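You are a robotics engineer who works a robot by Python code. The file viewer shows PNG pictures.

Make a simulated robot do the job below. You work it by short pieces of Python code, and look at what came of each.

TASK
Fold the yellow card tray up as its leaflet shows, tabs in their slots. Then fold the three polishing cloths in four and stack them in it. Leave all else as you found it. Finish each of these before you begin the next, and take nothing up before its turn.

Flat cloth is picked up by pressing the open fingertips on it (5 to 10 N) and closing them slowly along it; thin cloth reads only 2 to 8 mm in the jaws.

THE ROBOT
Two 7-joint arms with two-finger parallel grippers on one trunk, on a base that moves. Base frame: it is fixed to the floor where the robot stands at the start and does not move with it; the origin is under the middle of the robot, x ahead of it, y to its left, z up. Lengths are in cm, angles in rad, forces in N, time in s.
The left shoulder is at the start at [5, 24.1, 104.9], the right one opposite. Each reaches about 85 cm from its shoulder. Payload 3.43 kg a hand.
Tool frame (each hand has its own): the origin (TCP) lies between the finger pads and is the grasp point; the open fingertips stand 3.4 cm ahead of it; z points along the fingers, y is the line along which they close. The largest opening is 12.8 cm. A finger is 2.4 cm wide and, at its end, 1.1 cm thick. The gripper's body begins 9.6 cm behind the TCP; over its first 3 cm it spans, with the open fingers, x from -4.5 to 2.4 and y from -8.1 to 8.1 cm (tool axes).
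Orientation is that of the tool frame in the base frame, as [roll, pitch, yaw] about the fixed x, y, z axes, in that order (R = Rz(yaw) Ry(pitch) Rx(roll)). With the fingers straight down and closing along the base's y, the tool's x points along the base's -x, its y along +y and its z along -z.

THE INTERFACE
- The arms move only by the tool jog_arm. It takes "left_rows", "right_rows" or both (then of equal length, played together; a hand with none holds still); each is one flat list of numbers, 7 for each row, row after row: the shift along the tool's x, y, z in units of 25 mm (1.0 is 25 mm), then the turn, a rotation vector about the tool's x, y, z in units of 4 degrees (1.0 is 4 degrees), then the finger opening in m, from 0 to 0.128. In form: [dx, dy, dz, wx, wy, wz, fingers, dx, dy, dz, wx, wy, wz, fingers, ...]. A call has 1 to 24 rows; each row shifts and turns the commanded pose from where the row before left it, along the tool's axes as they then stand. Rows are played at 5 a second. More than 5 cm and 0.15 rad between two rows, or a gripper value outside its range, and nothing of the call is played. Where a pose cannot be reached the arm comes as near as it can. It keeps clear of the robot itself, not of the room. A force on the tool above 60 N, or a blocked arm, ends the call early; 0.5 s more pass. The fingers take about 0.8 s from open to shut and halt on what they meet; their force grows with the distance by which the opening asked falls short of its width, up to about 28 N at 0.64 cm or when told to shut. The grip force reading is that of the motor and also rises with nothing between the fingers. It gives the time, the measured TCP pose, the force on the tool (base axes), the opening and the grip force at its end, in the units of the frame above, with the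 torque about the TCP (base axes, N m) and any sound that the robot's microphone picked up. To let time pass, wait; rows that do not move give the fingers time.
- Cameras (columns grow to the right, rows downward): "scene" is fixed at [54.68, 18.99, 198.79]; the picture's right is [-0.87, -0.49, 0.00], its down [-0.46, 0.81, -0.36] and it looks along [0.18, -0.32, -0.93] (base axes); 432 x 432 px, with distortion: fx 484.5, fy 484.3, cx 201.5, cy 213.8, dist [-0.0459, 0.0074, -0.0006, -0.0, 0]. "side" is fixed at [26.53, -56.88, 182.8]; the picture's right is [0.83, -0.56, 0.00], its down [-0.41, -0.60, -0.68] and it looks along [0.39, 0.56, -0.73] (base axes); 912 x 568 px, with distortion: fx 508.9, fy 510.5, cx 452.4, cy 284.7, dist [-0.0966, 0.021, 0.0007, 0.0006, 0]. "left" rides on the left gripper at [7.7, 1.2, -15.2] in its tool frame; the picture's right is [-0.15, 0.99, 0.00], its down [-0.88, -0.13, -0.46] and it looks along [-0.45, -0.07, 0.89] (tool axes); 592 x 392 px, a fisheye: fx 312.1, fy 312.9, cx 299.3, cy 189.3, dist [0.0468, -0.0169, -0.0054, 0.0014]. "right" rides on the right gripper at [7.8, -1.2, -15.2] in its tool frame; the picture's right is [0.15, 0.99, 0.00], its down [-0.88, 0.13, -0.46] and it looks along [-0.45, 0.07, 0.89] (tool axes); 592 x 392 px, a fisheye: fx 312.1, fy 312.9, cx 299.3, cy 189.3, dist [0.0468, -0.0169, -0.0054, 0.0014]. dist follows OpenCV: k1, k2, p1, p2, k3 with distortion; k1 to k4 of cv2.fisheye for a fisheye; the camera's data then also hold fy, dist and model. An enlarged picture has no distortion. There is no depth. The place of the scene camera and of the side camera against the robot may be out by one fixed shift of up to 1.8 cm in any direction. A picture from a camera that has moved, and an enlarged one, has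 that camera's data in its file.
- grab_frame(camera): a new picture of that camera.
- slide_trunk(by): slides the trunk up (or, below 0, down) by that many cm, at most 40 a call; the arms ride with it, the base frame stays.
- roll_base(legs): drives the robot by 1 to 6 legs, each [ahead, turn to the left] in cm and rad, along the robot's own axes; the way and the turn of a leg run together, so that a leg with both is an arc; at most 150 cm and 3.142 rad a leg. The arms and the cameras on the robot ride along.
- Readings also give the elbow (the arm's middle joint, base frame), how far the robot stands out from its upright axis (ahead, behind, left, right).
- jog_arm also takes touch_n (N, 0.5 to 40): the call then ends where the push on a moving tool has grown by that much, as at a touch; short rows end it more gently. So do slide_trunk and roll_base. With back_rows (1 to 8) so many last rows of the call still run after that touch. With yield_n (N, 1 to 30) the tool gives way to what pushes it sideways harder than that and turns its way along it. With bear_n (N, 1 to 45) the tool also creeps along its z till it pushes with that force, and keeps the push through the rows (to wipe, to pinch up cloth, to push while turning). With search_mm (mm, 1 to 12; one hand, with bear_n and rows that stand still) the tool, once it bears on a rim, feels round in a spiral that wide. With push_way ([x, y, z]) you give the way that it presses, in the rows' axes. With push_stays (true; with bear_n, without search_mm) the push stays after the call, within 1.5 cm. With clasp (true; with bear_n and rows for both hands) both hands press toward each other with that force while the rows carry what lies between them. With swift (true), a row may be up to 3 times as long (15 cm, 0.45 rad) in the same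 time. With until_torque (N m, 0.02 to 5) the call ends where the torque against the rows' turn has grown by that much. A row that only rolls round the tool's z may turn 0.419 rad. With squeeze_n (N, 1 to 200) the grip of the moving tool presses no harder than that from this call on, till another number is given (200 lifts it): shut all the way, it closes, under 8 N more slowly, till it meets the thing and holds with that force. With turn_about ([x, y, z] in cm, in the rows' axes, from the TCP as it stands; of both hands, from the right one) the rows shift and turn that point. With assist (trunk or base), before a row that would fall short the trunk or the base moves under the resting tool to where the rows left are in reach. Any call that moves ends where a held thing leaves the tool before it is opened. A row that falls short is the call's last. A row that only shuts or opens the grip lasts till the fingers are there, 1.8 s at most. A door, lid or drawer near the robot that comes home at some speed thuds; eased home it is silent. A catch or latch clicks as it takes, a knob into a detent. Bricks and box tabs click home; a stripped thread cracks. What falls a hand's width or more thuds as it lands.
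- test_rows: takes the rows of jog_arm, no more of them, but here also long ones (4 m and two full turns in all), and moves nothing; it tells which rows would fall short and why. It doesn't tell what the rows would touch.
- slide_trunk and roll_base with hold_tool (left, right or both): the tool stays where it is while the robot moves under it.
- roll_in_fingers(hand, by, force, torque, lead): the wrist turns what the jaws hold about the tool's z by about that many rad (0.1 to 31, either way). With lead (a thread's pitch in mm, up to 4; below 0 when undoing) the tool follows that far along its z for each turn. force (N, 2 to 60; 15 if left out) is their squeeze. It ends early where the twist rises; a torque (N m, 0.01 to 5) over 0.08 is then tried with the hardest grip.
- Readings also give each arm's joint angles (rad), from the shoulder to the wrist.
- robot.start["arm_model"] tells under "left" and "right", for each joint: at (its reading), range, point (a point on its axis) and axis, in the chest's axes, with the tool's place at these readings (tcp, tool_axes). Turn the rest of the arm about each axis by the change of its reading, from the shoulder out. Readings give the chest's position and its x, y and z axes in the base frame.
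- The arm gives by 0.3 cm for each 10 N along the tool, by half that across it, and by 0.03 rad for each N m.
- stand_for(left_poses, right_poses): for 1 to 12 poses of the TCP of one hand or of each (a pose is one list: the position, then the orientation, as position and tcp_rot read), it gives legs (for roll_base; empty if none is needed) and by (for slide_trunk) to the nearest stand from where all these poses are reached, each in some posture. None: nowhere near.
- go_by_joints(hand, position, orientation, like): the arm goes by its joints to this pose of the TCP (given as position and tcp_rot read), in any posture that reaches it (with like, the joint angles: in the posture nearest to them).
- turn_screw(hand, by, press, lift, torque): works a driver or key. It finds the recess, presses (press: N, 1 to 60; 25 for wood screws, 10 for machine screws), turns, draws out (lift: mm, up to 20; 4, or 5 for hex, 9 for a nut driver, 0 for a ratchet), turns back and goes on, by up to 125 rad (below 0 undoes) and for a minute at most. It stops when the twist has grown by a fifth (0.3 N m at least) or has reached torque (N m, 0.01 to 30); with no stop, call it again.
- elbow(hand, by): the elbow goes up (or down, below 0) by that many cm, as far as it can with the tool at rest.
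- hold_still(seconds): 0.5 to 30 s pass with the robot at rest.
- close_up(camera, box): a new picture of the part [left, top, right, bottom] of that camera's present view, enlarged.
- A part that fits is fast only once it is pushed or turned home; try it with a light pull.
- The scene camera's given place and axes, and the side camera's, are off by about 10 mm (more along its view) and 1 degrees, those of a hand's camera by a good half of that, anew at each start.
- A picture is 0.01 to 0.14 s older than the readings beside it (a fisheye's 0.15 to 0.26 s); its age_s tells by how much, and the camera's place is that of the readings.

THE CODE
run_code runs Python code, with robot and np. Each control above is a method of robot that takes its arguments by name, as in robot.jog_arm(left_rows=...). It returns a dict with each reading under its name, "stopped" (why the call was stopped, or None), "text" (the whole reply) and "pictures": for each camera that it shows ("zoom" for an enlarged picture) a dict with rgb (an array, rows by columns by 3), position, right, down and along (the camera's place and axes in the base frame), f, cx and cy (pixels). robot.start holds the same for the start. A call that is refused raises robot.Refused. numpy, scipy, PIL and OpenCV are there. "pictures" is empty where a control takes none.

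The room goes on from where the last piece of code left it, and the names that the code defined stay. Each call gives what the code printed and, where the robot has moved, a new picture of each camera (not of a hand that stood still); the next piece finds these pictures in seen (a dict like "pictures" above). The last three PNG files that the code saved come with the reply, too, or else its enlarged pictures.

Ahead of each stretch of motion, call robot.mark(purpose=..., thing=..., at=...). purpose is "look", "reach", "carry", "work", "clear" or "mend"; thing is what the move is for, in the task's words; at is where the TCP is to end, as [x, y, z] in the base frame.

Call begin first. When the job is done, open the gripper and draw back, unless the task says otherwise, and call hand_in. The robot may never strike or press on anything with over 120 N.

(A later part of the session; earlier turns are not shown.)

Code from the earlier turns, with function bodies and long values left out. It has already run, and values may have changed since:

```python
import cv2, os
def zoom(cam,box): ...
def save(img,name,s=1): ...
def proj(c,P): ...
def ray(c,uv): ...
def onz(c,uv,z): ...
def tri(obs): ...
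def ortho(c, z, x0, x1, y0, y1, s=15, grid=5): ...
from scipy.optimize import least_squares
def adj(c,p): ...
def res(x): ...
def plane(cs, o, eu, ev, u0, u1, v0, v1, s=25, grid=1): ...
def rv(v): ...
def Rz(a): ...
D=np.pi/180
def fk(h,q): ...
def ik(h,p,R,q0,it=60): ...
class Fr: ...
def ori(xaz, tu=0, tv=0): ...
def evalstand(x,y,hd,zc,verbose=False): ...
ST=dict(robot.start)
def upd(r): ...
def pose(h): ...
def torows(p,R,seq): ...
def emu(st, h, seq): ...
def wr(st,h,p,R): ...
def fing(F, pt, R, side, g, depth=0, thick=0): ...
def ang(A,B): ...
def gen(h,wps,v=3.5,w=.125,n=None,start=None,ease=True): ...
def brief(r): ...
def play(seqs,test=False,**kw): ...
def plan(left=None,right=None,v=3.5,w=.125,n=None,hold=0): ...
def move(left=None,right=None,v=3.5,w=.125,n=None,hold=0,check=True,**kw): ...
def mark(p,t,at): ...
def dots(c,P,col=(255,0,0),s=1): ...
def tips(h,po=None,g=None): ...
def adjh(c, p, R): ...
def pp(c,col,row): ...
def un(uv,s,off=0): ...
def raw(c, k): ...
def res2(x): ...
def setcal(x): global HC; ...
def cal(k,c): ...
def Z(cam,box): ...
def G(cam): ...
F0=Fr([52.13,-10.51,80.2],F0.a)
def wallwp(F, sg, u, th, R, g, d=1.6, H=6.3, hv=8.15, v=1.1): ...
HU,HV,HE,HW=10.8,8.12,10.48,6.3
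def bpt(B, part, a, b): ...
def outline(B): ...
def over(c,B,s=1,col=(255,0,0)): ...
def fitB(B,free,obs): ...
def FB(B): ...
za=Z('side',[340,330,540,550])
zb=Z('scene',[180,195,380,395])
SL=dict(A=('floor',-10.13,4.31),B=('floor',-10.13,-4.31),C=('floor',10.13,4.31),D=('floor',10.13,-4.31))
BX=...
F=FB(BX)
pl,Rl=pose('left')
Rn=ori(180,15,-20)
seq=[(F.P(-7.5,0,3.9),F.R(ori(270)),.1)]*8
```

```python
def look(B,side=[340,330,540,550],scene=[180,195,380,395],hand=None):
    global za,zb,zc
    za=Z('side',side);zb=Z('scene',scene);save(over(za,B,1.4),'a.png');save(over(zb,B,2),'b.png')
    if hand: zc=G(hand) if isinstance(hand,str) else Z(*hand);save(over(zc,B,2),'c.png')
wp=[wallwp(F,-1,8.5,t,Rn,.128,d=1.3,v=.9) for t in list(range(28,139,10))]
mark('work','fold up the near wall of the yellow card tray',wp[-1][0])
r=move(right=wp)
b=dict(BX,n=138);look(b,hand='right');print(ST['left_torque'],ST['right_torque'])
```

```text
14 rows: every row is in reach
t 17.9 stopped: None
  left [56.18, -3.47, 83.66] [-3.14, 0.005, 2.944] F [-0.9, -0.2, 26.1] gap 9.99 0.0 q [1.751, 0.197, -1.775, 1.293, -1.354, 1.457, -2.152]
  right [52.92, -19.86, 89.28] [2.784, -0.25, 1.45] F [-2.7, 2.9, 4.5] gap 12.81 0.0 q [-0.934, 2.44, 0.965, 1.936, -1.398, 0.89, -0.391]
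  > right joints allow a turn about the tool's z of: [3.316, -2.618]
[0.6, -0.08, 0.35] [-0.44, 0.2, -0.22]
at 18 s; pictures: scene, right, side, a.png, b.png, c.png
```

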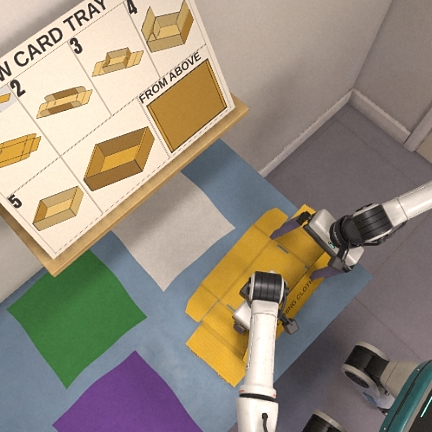

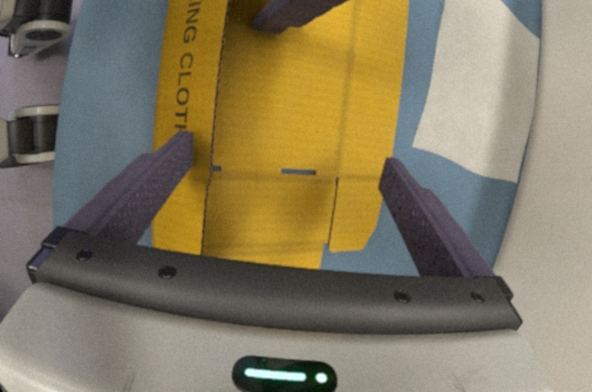

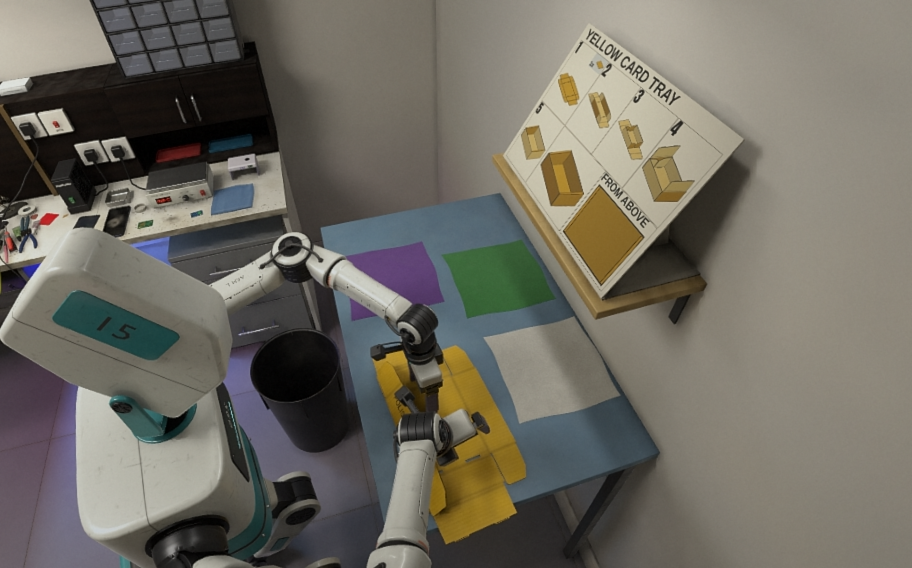

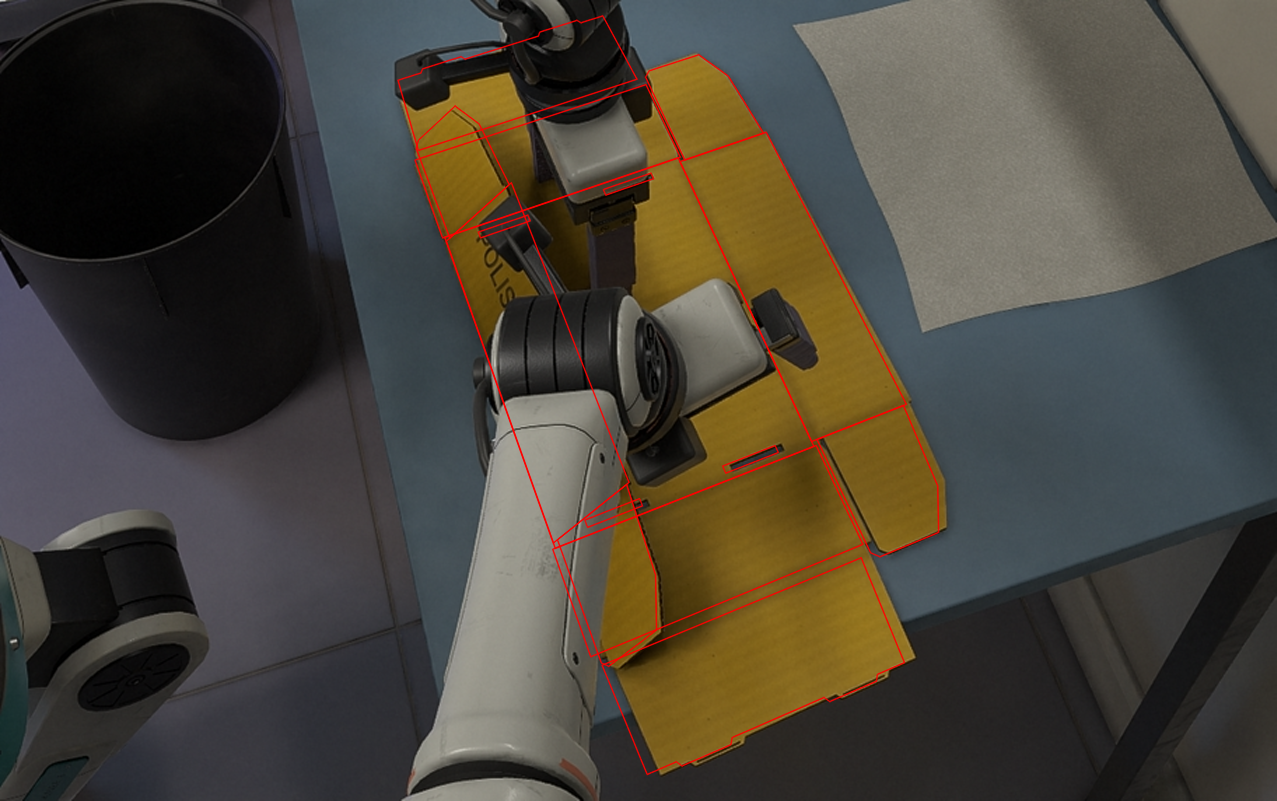

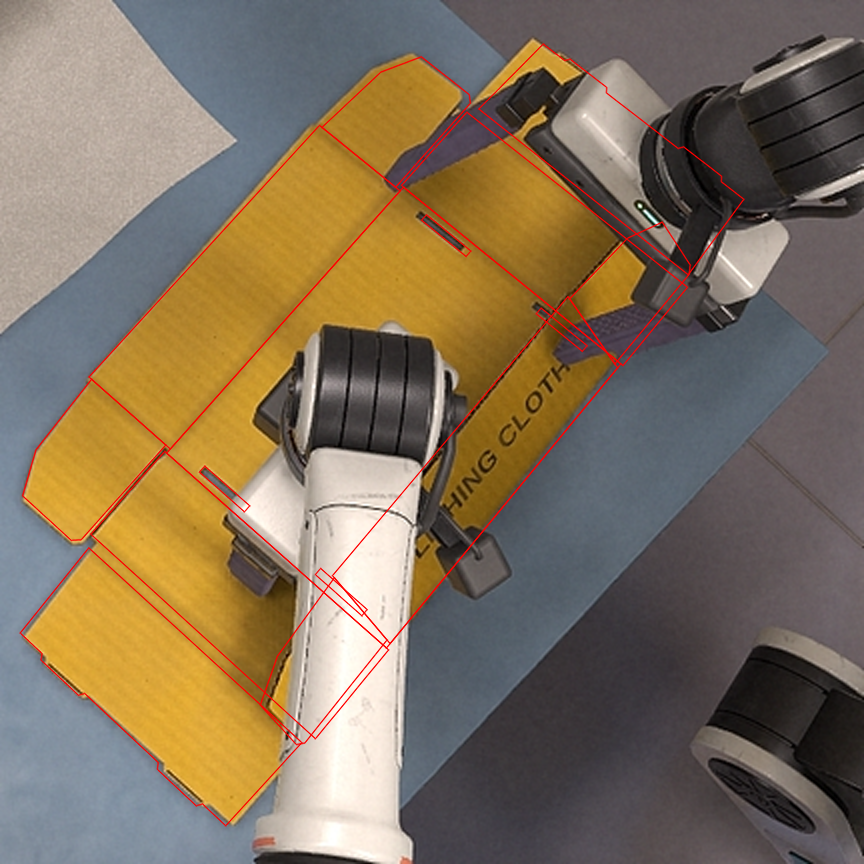

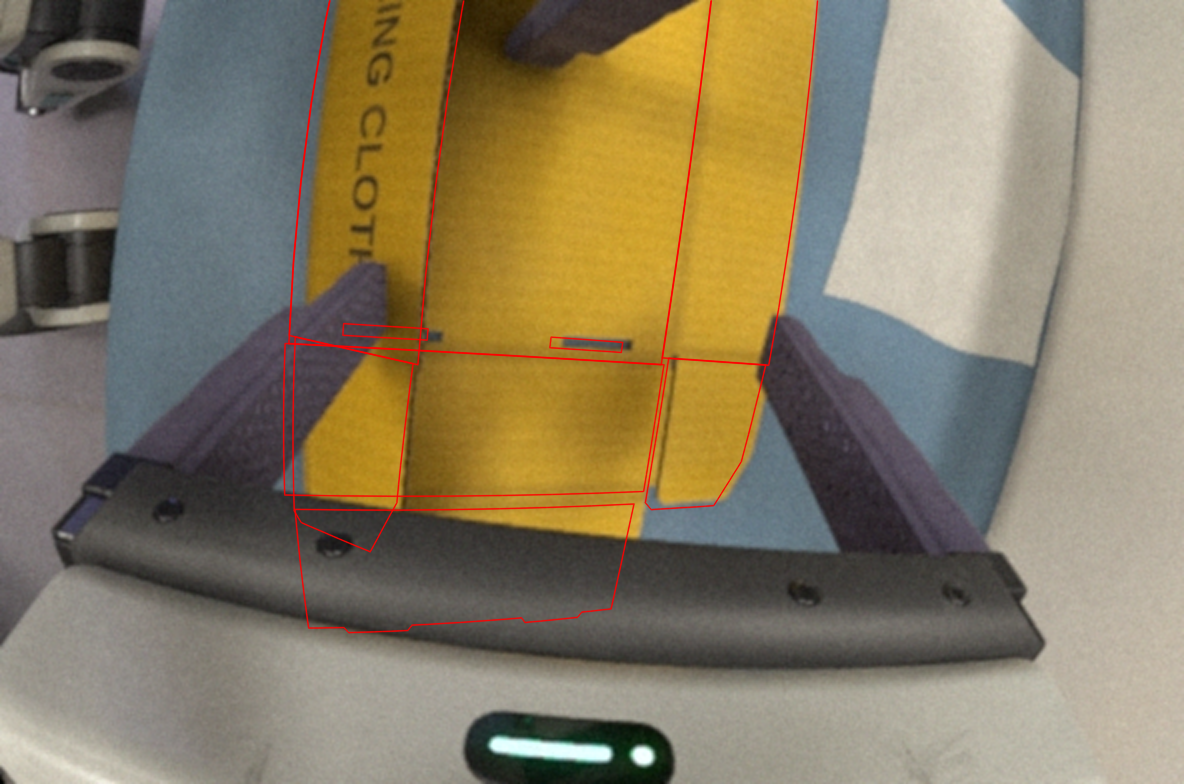

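```python
wp=[wallwp(F,-1,8.5,t,Rn,.128,d=1.3,v=1.4) for t in (125,110,95,80,72)]
mark('clear','near wall of the yellow card tray',wp[-1][0])
r=move(right=wp)
b=dict(BX,n=90);look(b,hand='right')
```

```text
5 rows: every row is in reach
t 19.8 stopped: None
  left [56.18, -3.47, 83.66] [-3.14, 0.005, 2.943] F [-1.5, -0.4, 26.3] gap 9.99 0.1 q [1.751, 0.197, -1.775, 1.293, -1.354, 1.456, -2.154]
  right [47.92, -18.97, 89.7] [2.777, -0.246, 1.454] F [-0.9, 0.4, 0.8] gap 12.81 0.2 q [-0.85, 2.381, 0.953, 2.136, -1.47, 0.906, -0.234]
  > right joints allow a turn about the tool's z of: [3.316, -2.793]
at 20 s; pictures: scene, right, side, a.png, b.png, c.png
```

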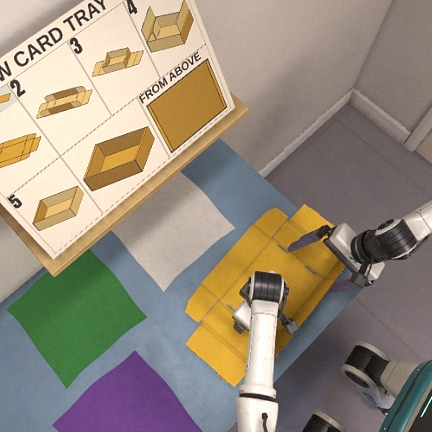

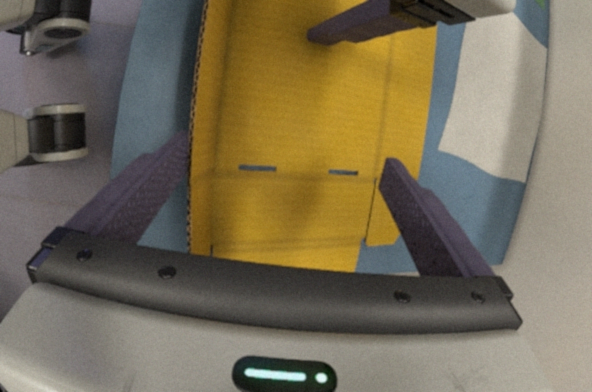

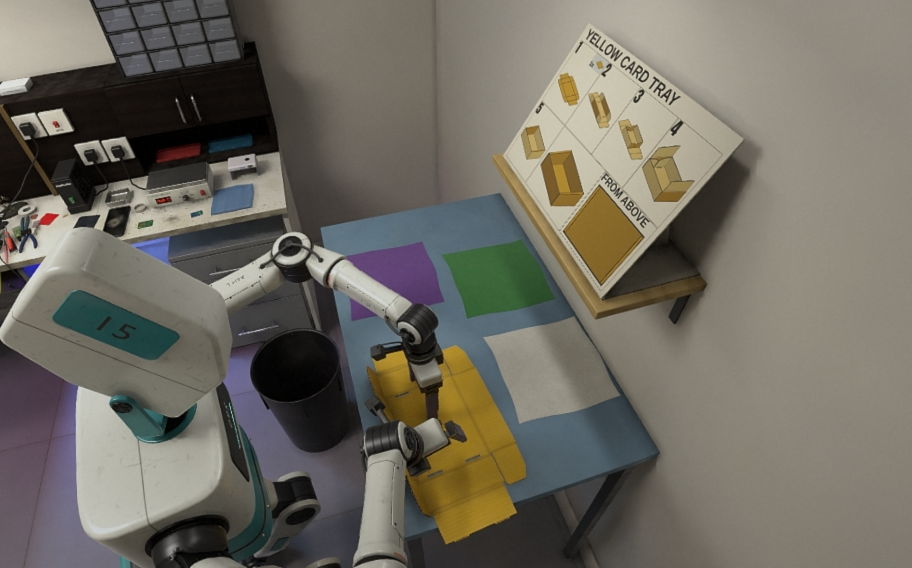

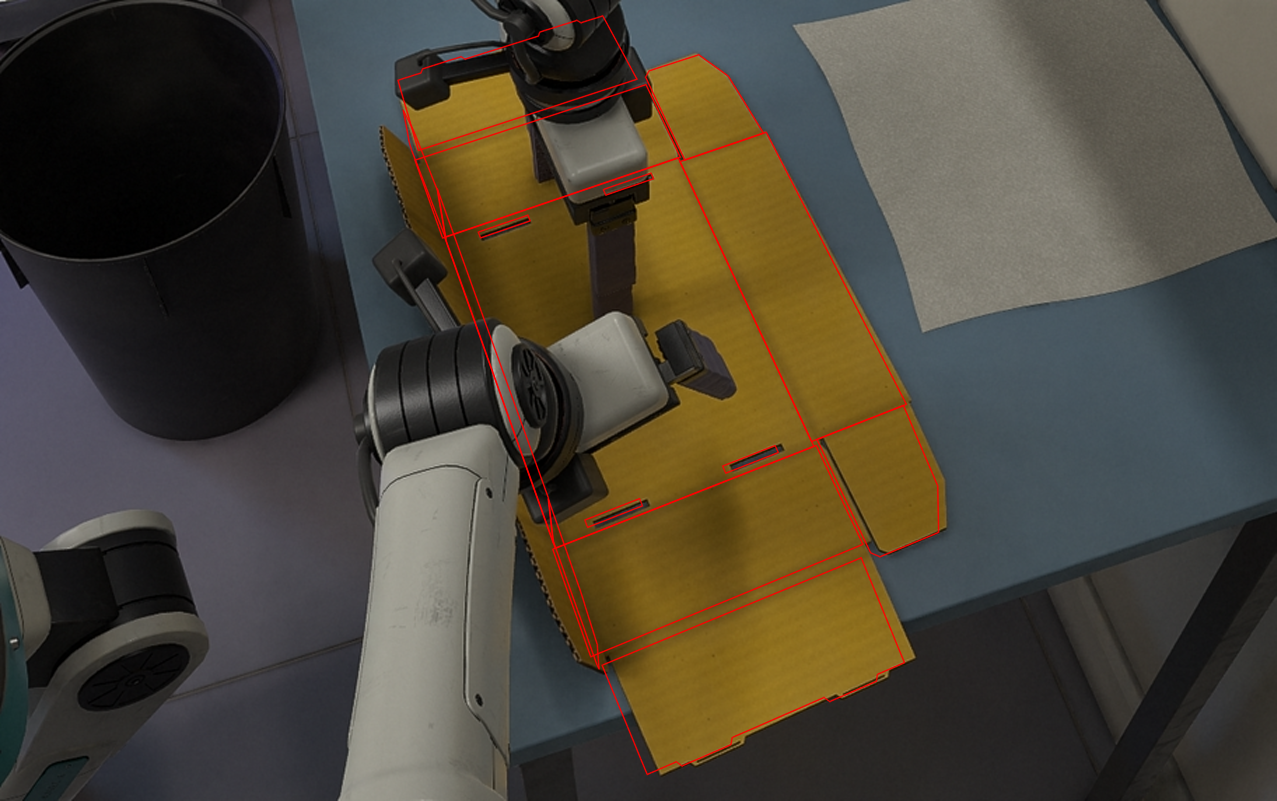

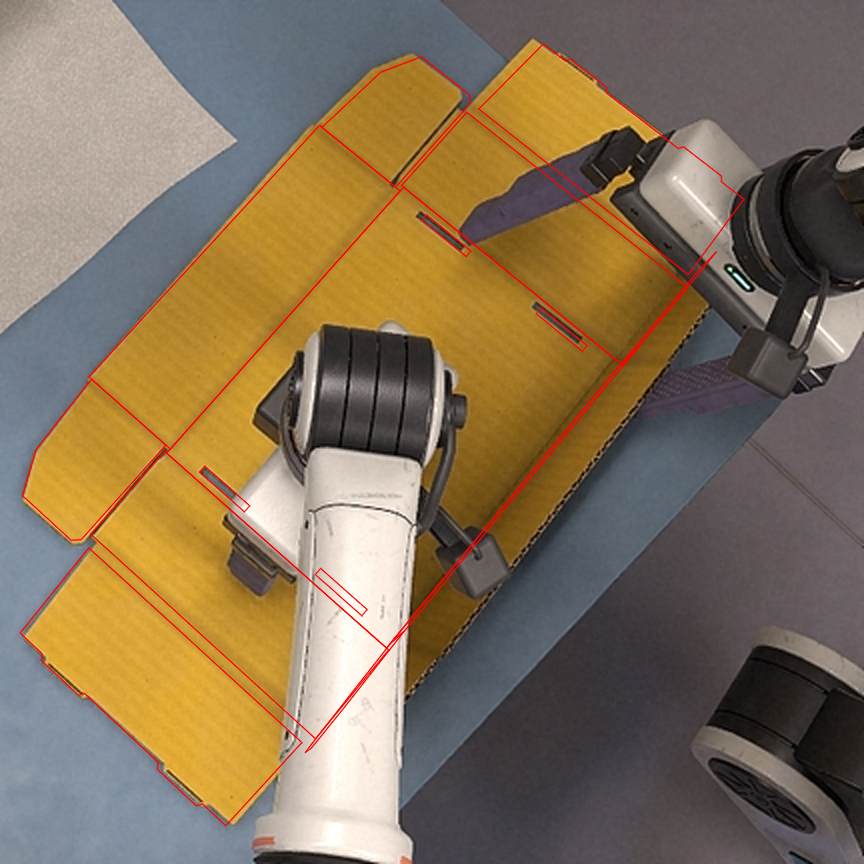

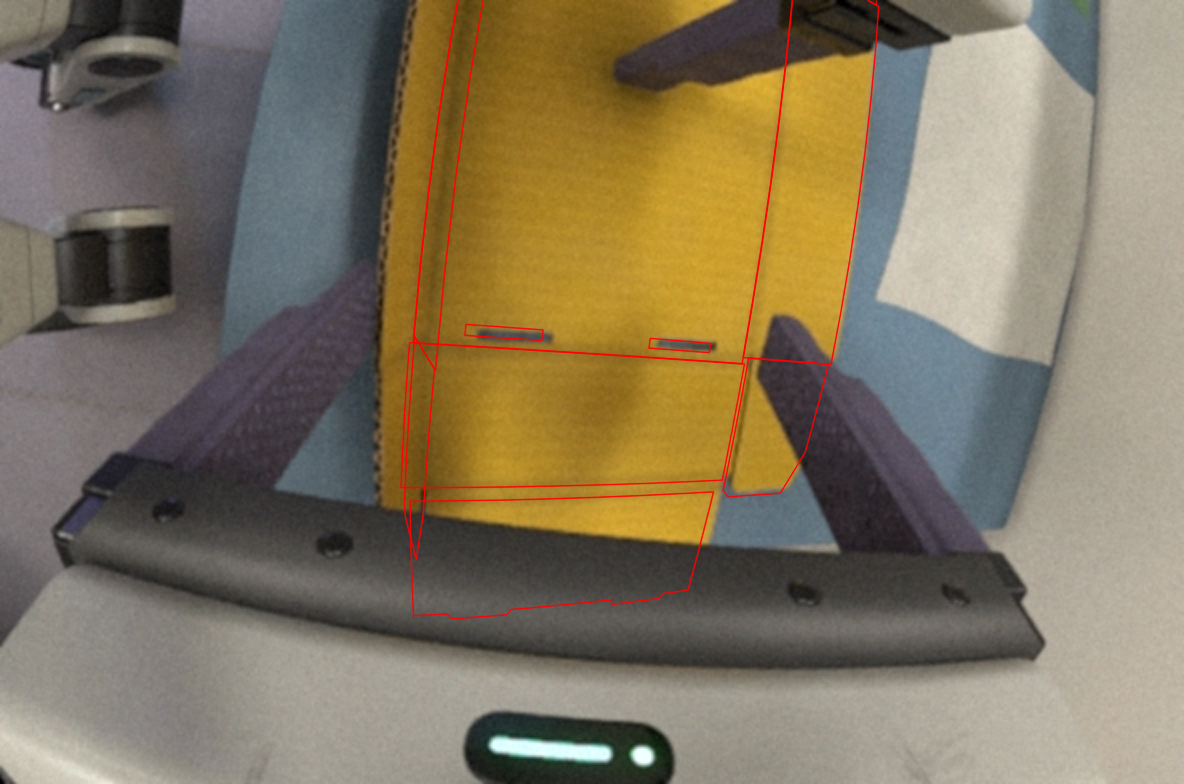

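```python
BX['n']=70;BX['nr']=BX['nl']=0
BX=fitB(BX,['x','y','a','n'],[(za,un((506,229),1.4),SL['B']),(za,un((757,458),1.4),SL['C']),(za,un((621,513),1.4),SL['D']),(zb,un((441,231),2),SL['C']),(zb,un((557,323),2),SL['D']),(zb,un((226,823),2),('l3',6.03,-7.55)),
 (za,un((385,126),1.4),('nl',7.65,4.5)),(za,un((582,661),1.4),('nr',7.65,4.5))])
print(FB(BX).inv(tips('right')).round(2))
z=Z('right',[150,100,250,200]);z2=Z('scene',[310,260,382,332])
save(np.hstack([cv2.resize(z['rgb'],(800,800)),cv2.resize(z2['rgb'],(800,800))]),'a.png')
```

```text
{'x': 54.817, 'y': -10.918, 'a': -1.768, 'n': 69.258} [0.08 0.02 0.03 0.1  0.09 0.19 0.24 0.13]
[[  9.47  -9.95   3.91]
 [  7.15 -10.14   4.5 ]
 [  9.61   2.07   8.34]
 [  7.29   1.88   8.93]]
at 20 s; pictures: a.png
```

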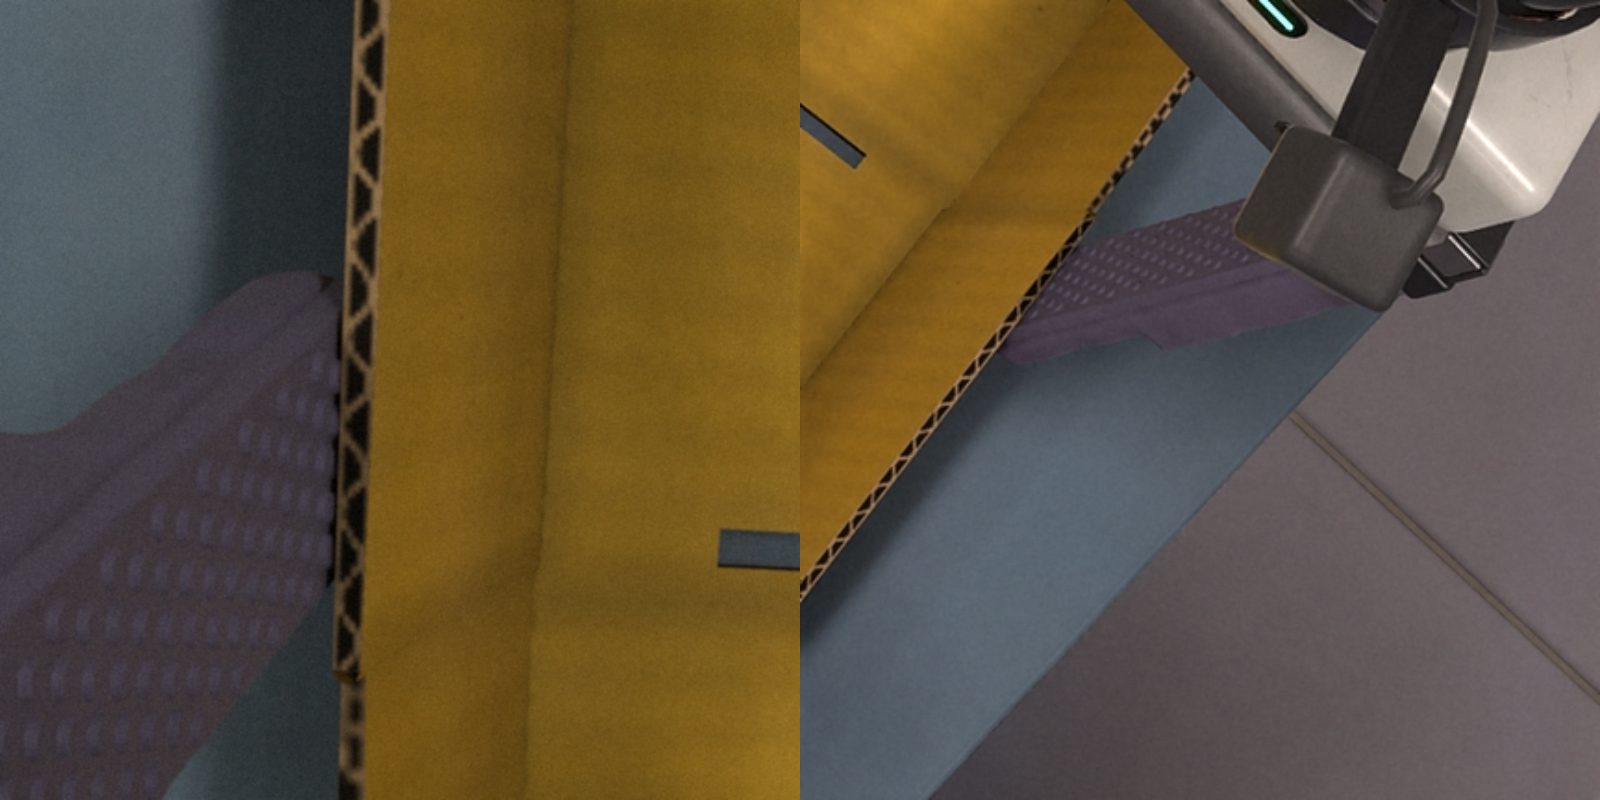

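```python
TH=.26
def tipcorners(R,side,g): return np.array([R@[x,side*(g*50+t),3.4] for x in(-1.2,1.2) for t in(0,1.0)])
def wallwp(F,sg,u,th,R,g,d=1.3,H=6.3,hv=8.12,v=1.1):
    phi=np.degrees(np.arctan2(-R[1,2]*sg,-R[2,2]));t=th*D;side=int(np.sign(R[1,1]*sg))
    r,dep=(H,d) if th<90-phi else (H-d,0)
    n=np.array([0,sg*np.sin(t),-np.cos(t)])   # outer normal
    pt=np.array([u,sg*(hv+r*np.cos(t)),r*np.sin(t)])+n*TH*.8
    if dep==0:
        c=tipcorners(R,side,g)-R@[0,side*g*50,3.4];pt=pt-n*(c@n).min()
    return fing(F,pt,R,side,g,dep)+(v,)
F=FB(BX);print(F.inv(tips('left')).round(2))
wp=[wallwp(F,-1,8.5,t,Rn,.128,v=1.1) for t in list(range(80,161,10))]+[wallwp(F,-1,8.5,t,Rn,.128,v=.6) for t in (168,177)]
mark('work','fold up the near wall of the yellow card tray',wp[-1][0])
r=move(right=wp,hold=4)
look(dict(BX,n=177),hand='right')
```

```text
[[ -2.57   1.09   0.07]
 [ -2.57  -1.31   0.06]
 [-12.56   1.1    0.06]
 [-12.56  -1.3    0.05]]
15 rows: every row is in reach
t 23.0 stopped: None
  left [56.19, -3.46, 83.66] [-3.14, 0.009, 2.943] F [0.2, -0.8, 25.8] gap 9.96 0.1 q [1.749, 0.195, -1.777, 1.292, -1.358, 1.454, -2.154]
  right [54.39, -20.27, 87.33] [2.819, -0.243, 1.459] F [-8.9, 1.3, 15.9] gap 12.81 0.0 q [-1.011, 2.466, 0.972, 1.847, -1.372, 0.888, -0.475]
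  > right joints allow a turn about the tool's z of: [3.491, -2.618]
at 23 s; pictures: scene, right, side, a.png, b.png, c.png
```

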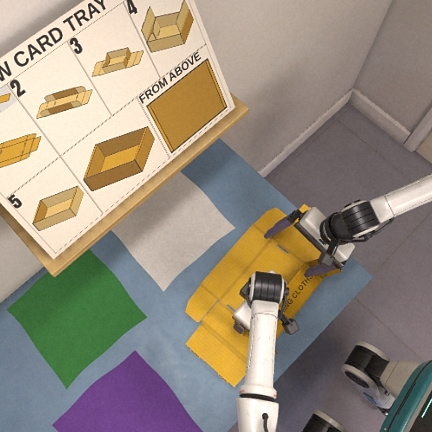

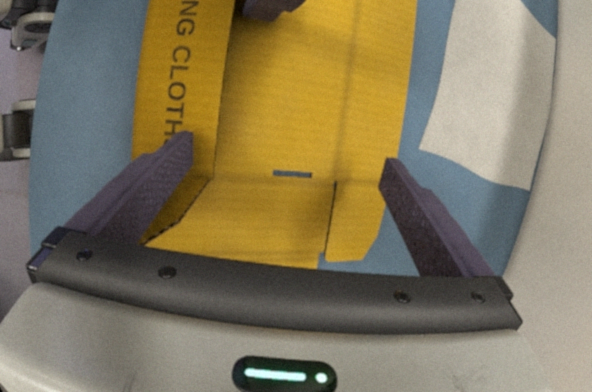

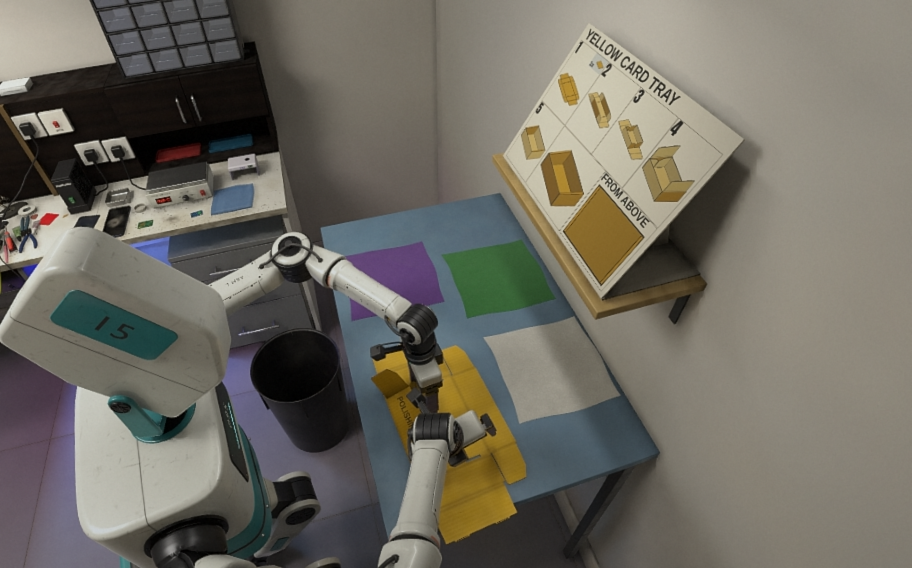

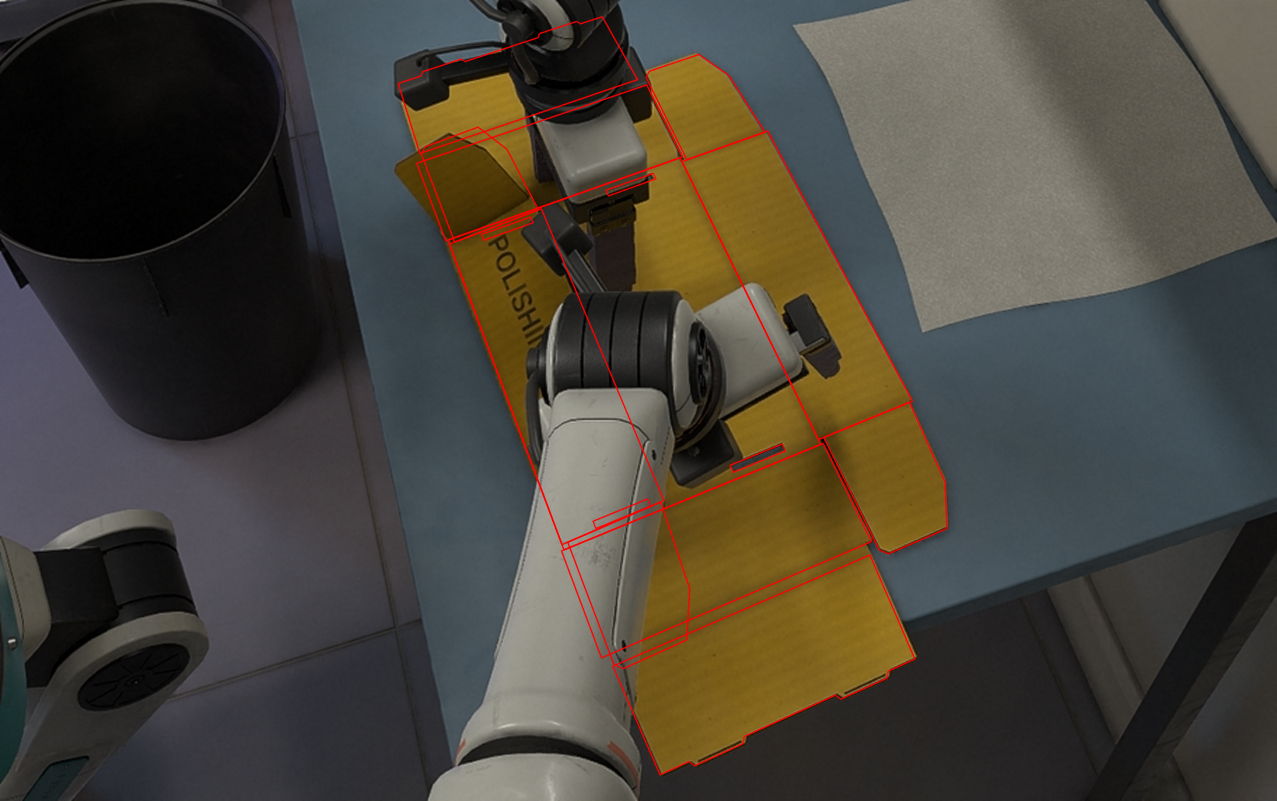

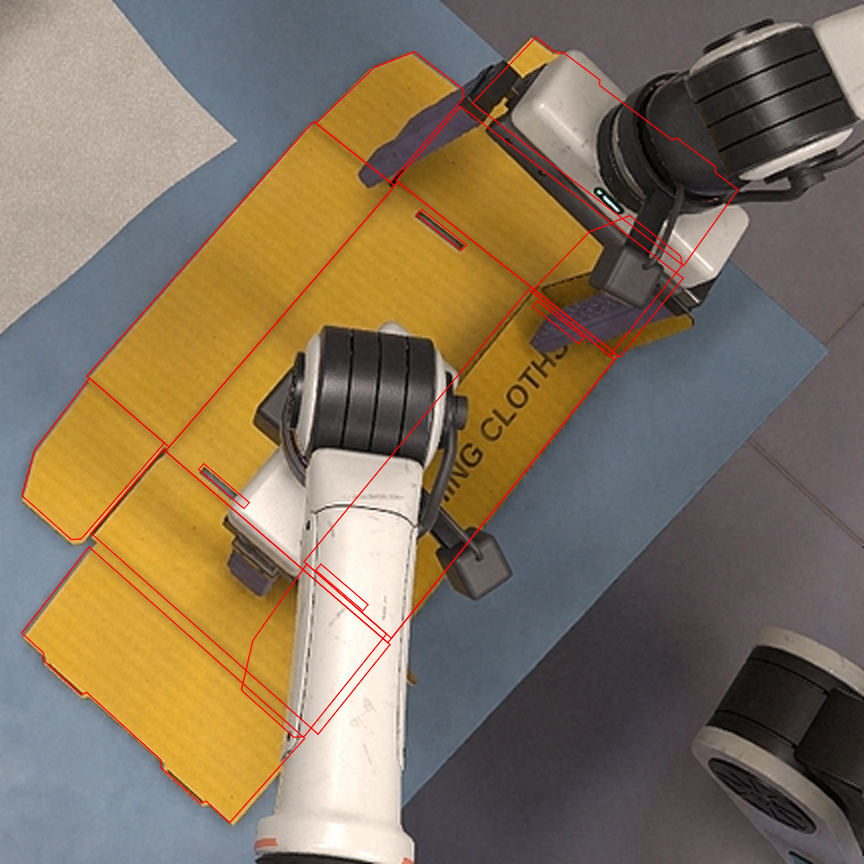

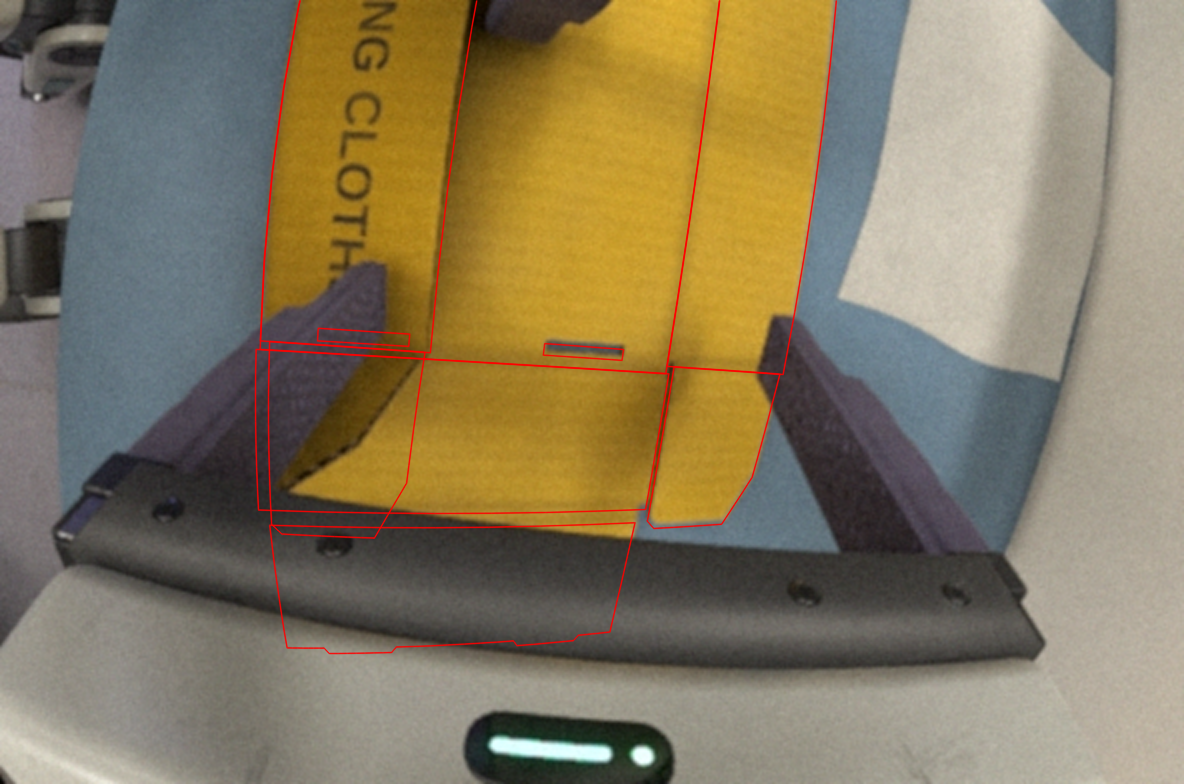

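```python
print(F.inv(tips('right')).round(2))
zz=Z('side',[365,345,425,405]);save(zz,'c.png')
wp=[wallwp(F,-1,8.5,t,Rn,.128,v=1.4) for t in (165,150,135,120,105,90,75,68)]
mark('clear','near wall of the yellow card tray',wp[-1][0])
r=move(right=wp)
look(dict(BX,n=85))
```

```text
[[ 9.58 -3.57  1.74]
 [ 7.26 -3.77  2.32]
 [ 9.51  8.62  5.68]
 [ 7.19  8.42  6.26]]
8 rows: every row is in reach
t 25.4 stopped: None
  left [56.2, -3.47, 83.66] [-3.14, 0.005, 2.943] F [-1.8, 0.2, 27.6] gap 9.96 0.0 q [1.751, 0.197, -1.775, 1.293, -1.354, 1.456, -2.154]
  right [48.02, -18.81, 89.07] [2.742, -0.246, 1.468] F [-0.2, 0.5, 0.7] gap 12.81 0.0 q [-0.86, 2.382, 0.939, 2.166, -1.548, 0.878, -0.18]
  > right joints allow a turn about the tool's z of: [3.142, -2.793]
at 25 s; pictures: scene, right, side, c.png, a.png, b.png
```

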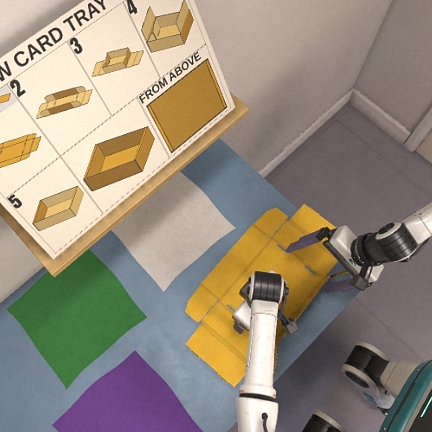

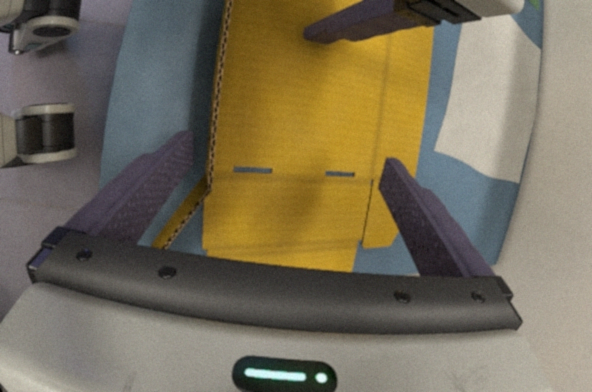

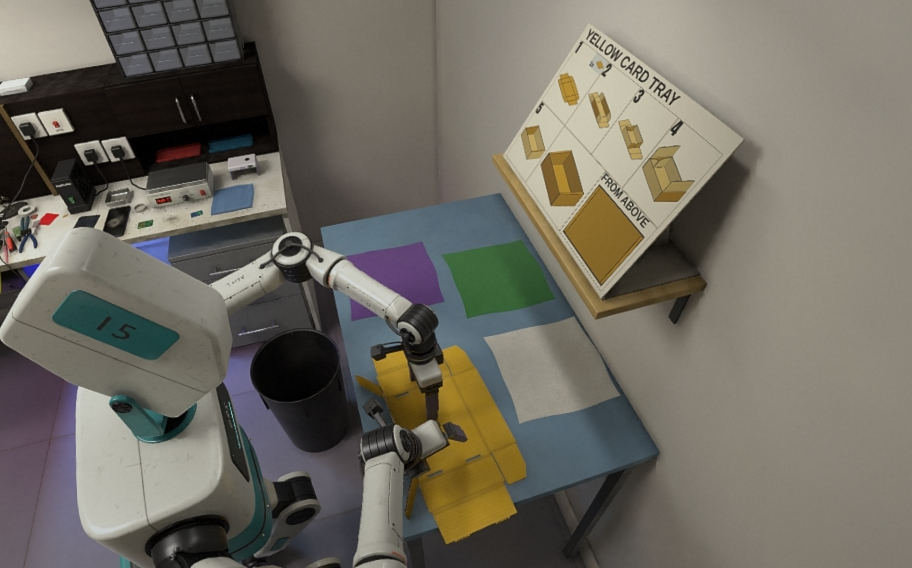

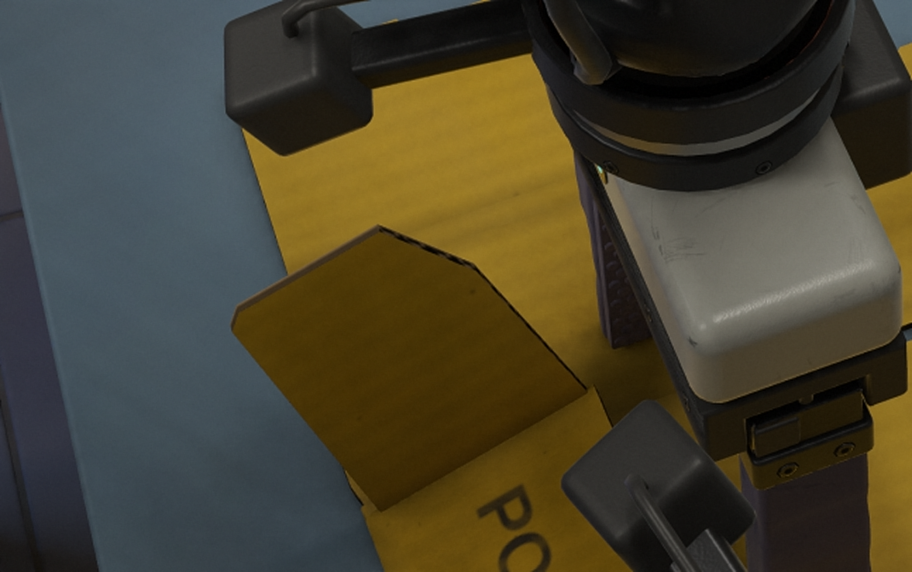

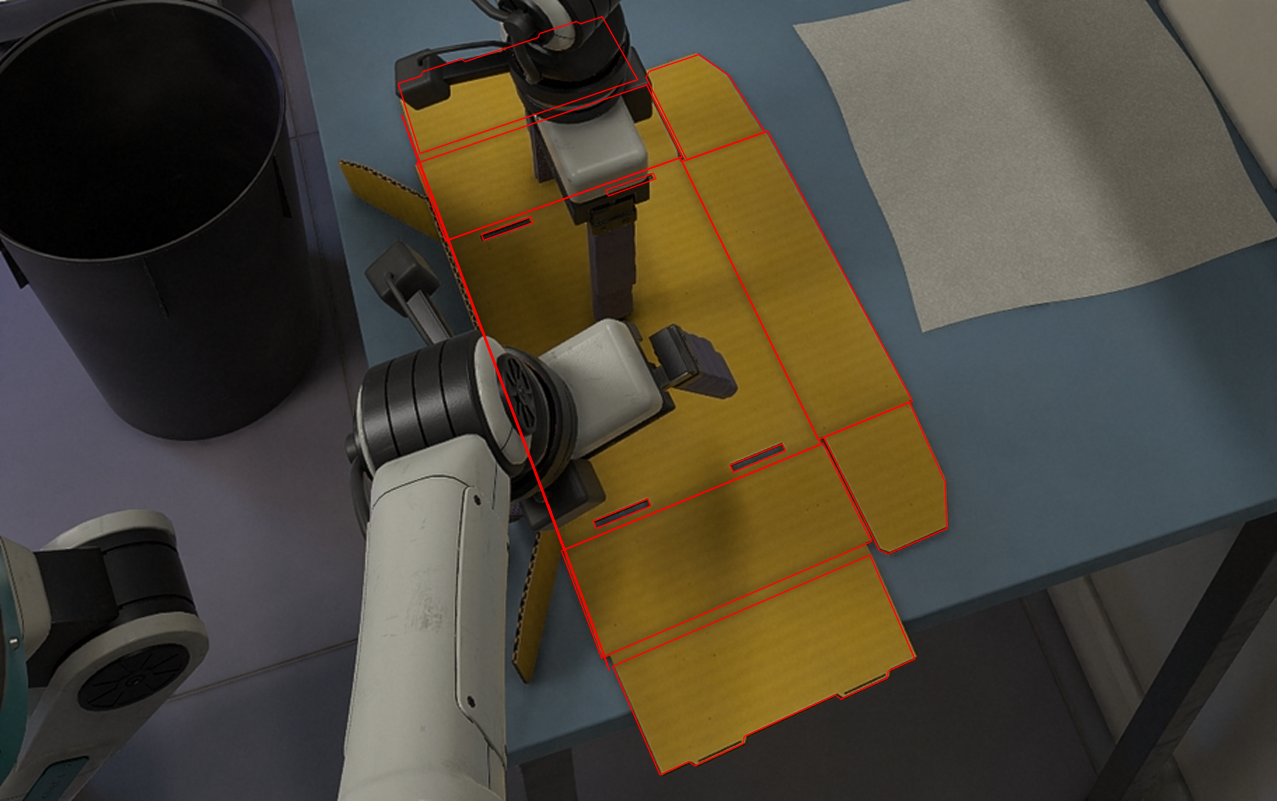

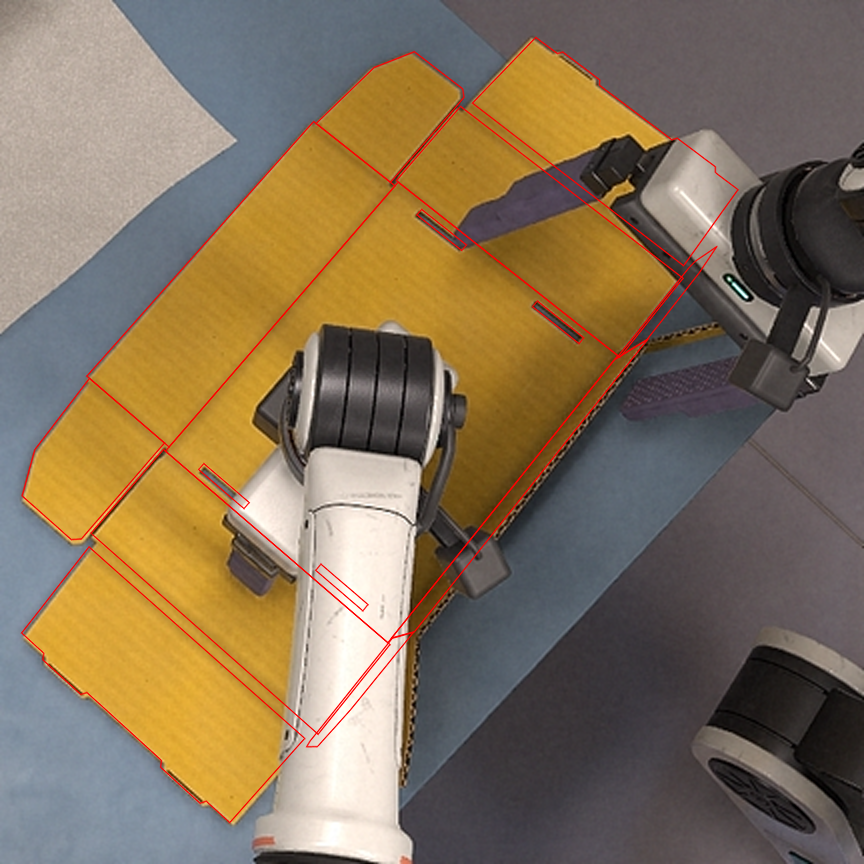

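```python
b=fitB(dict(BX,n=163,nl=-50),['n','nl'],[(zz,(595,387),('n',-HE,HW)),(zz,(233,325),('nl',7.65,.75)),(zz,(380,228),('nl',7.65,4.5)),(zz,(476,267),('nl',5.2,5.72))])
BX=fitB(dict(BX,n=80,nl=-35,nr=-35),['n','nl','nr'],[(za,un((341,161),1.4),('nl',7.65,4.5)),(za,un((514,662),1.4),('nr',7.65,4.5)),(zb,un((641,349),2),('n',HE,HW)),(zb,un((417,640),2),('n',-HE,HW)),(zb,un((402,785),2),('nl',7.65,4.5))])
look(BX,hand=('right',[120,60,300,260]))
print(F0.inv([BX['x'],BX['y'],80.2]),(BX['a']-F0.a)/D)
sd=G('side');sc=G('scene');print(onz(zb,un((828,352),2),80),onz(zb,un((440,0),2),80),onz(zb,un((405,810),2),80))
```

```text
{'n': 158.863, 'nl': -76.699} [0.18 0.22 0.16 0.06]
{'n': 82.738, 'nl': -35.77, 'nr': -34.036} [0.13 0.01 0.69 0.28 0.04]
[-0.58614103  2.65374669  0.        ] 9.755886963306692
[[ 34.13703331 -26.24105121  80.        ]] [[ 63.78851875 -35.1549038   80.        ]] [[44.14521243  8.62776744 80.        ]]
at 25 s; pictures: a.png, b.png, c.png
```

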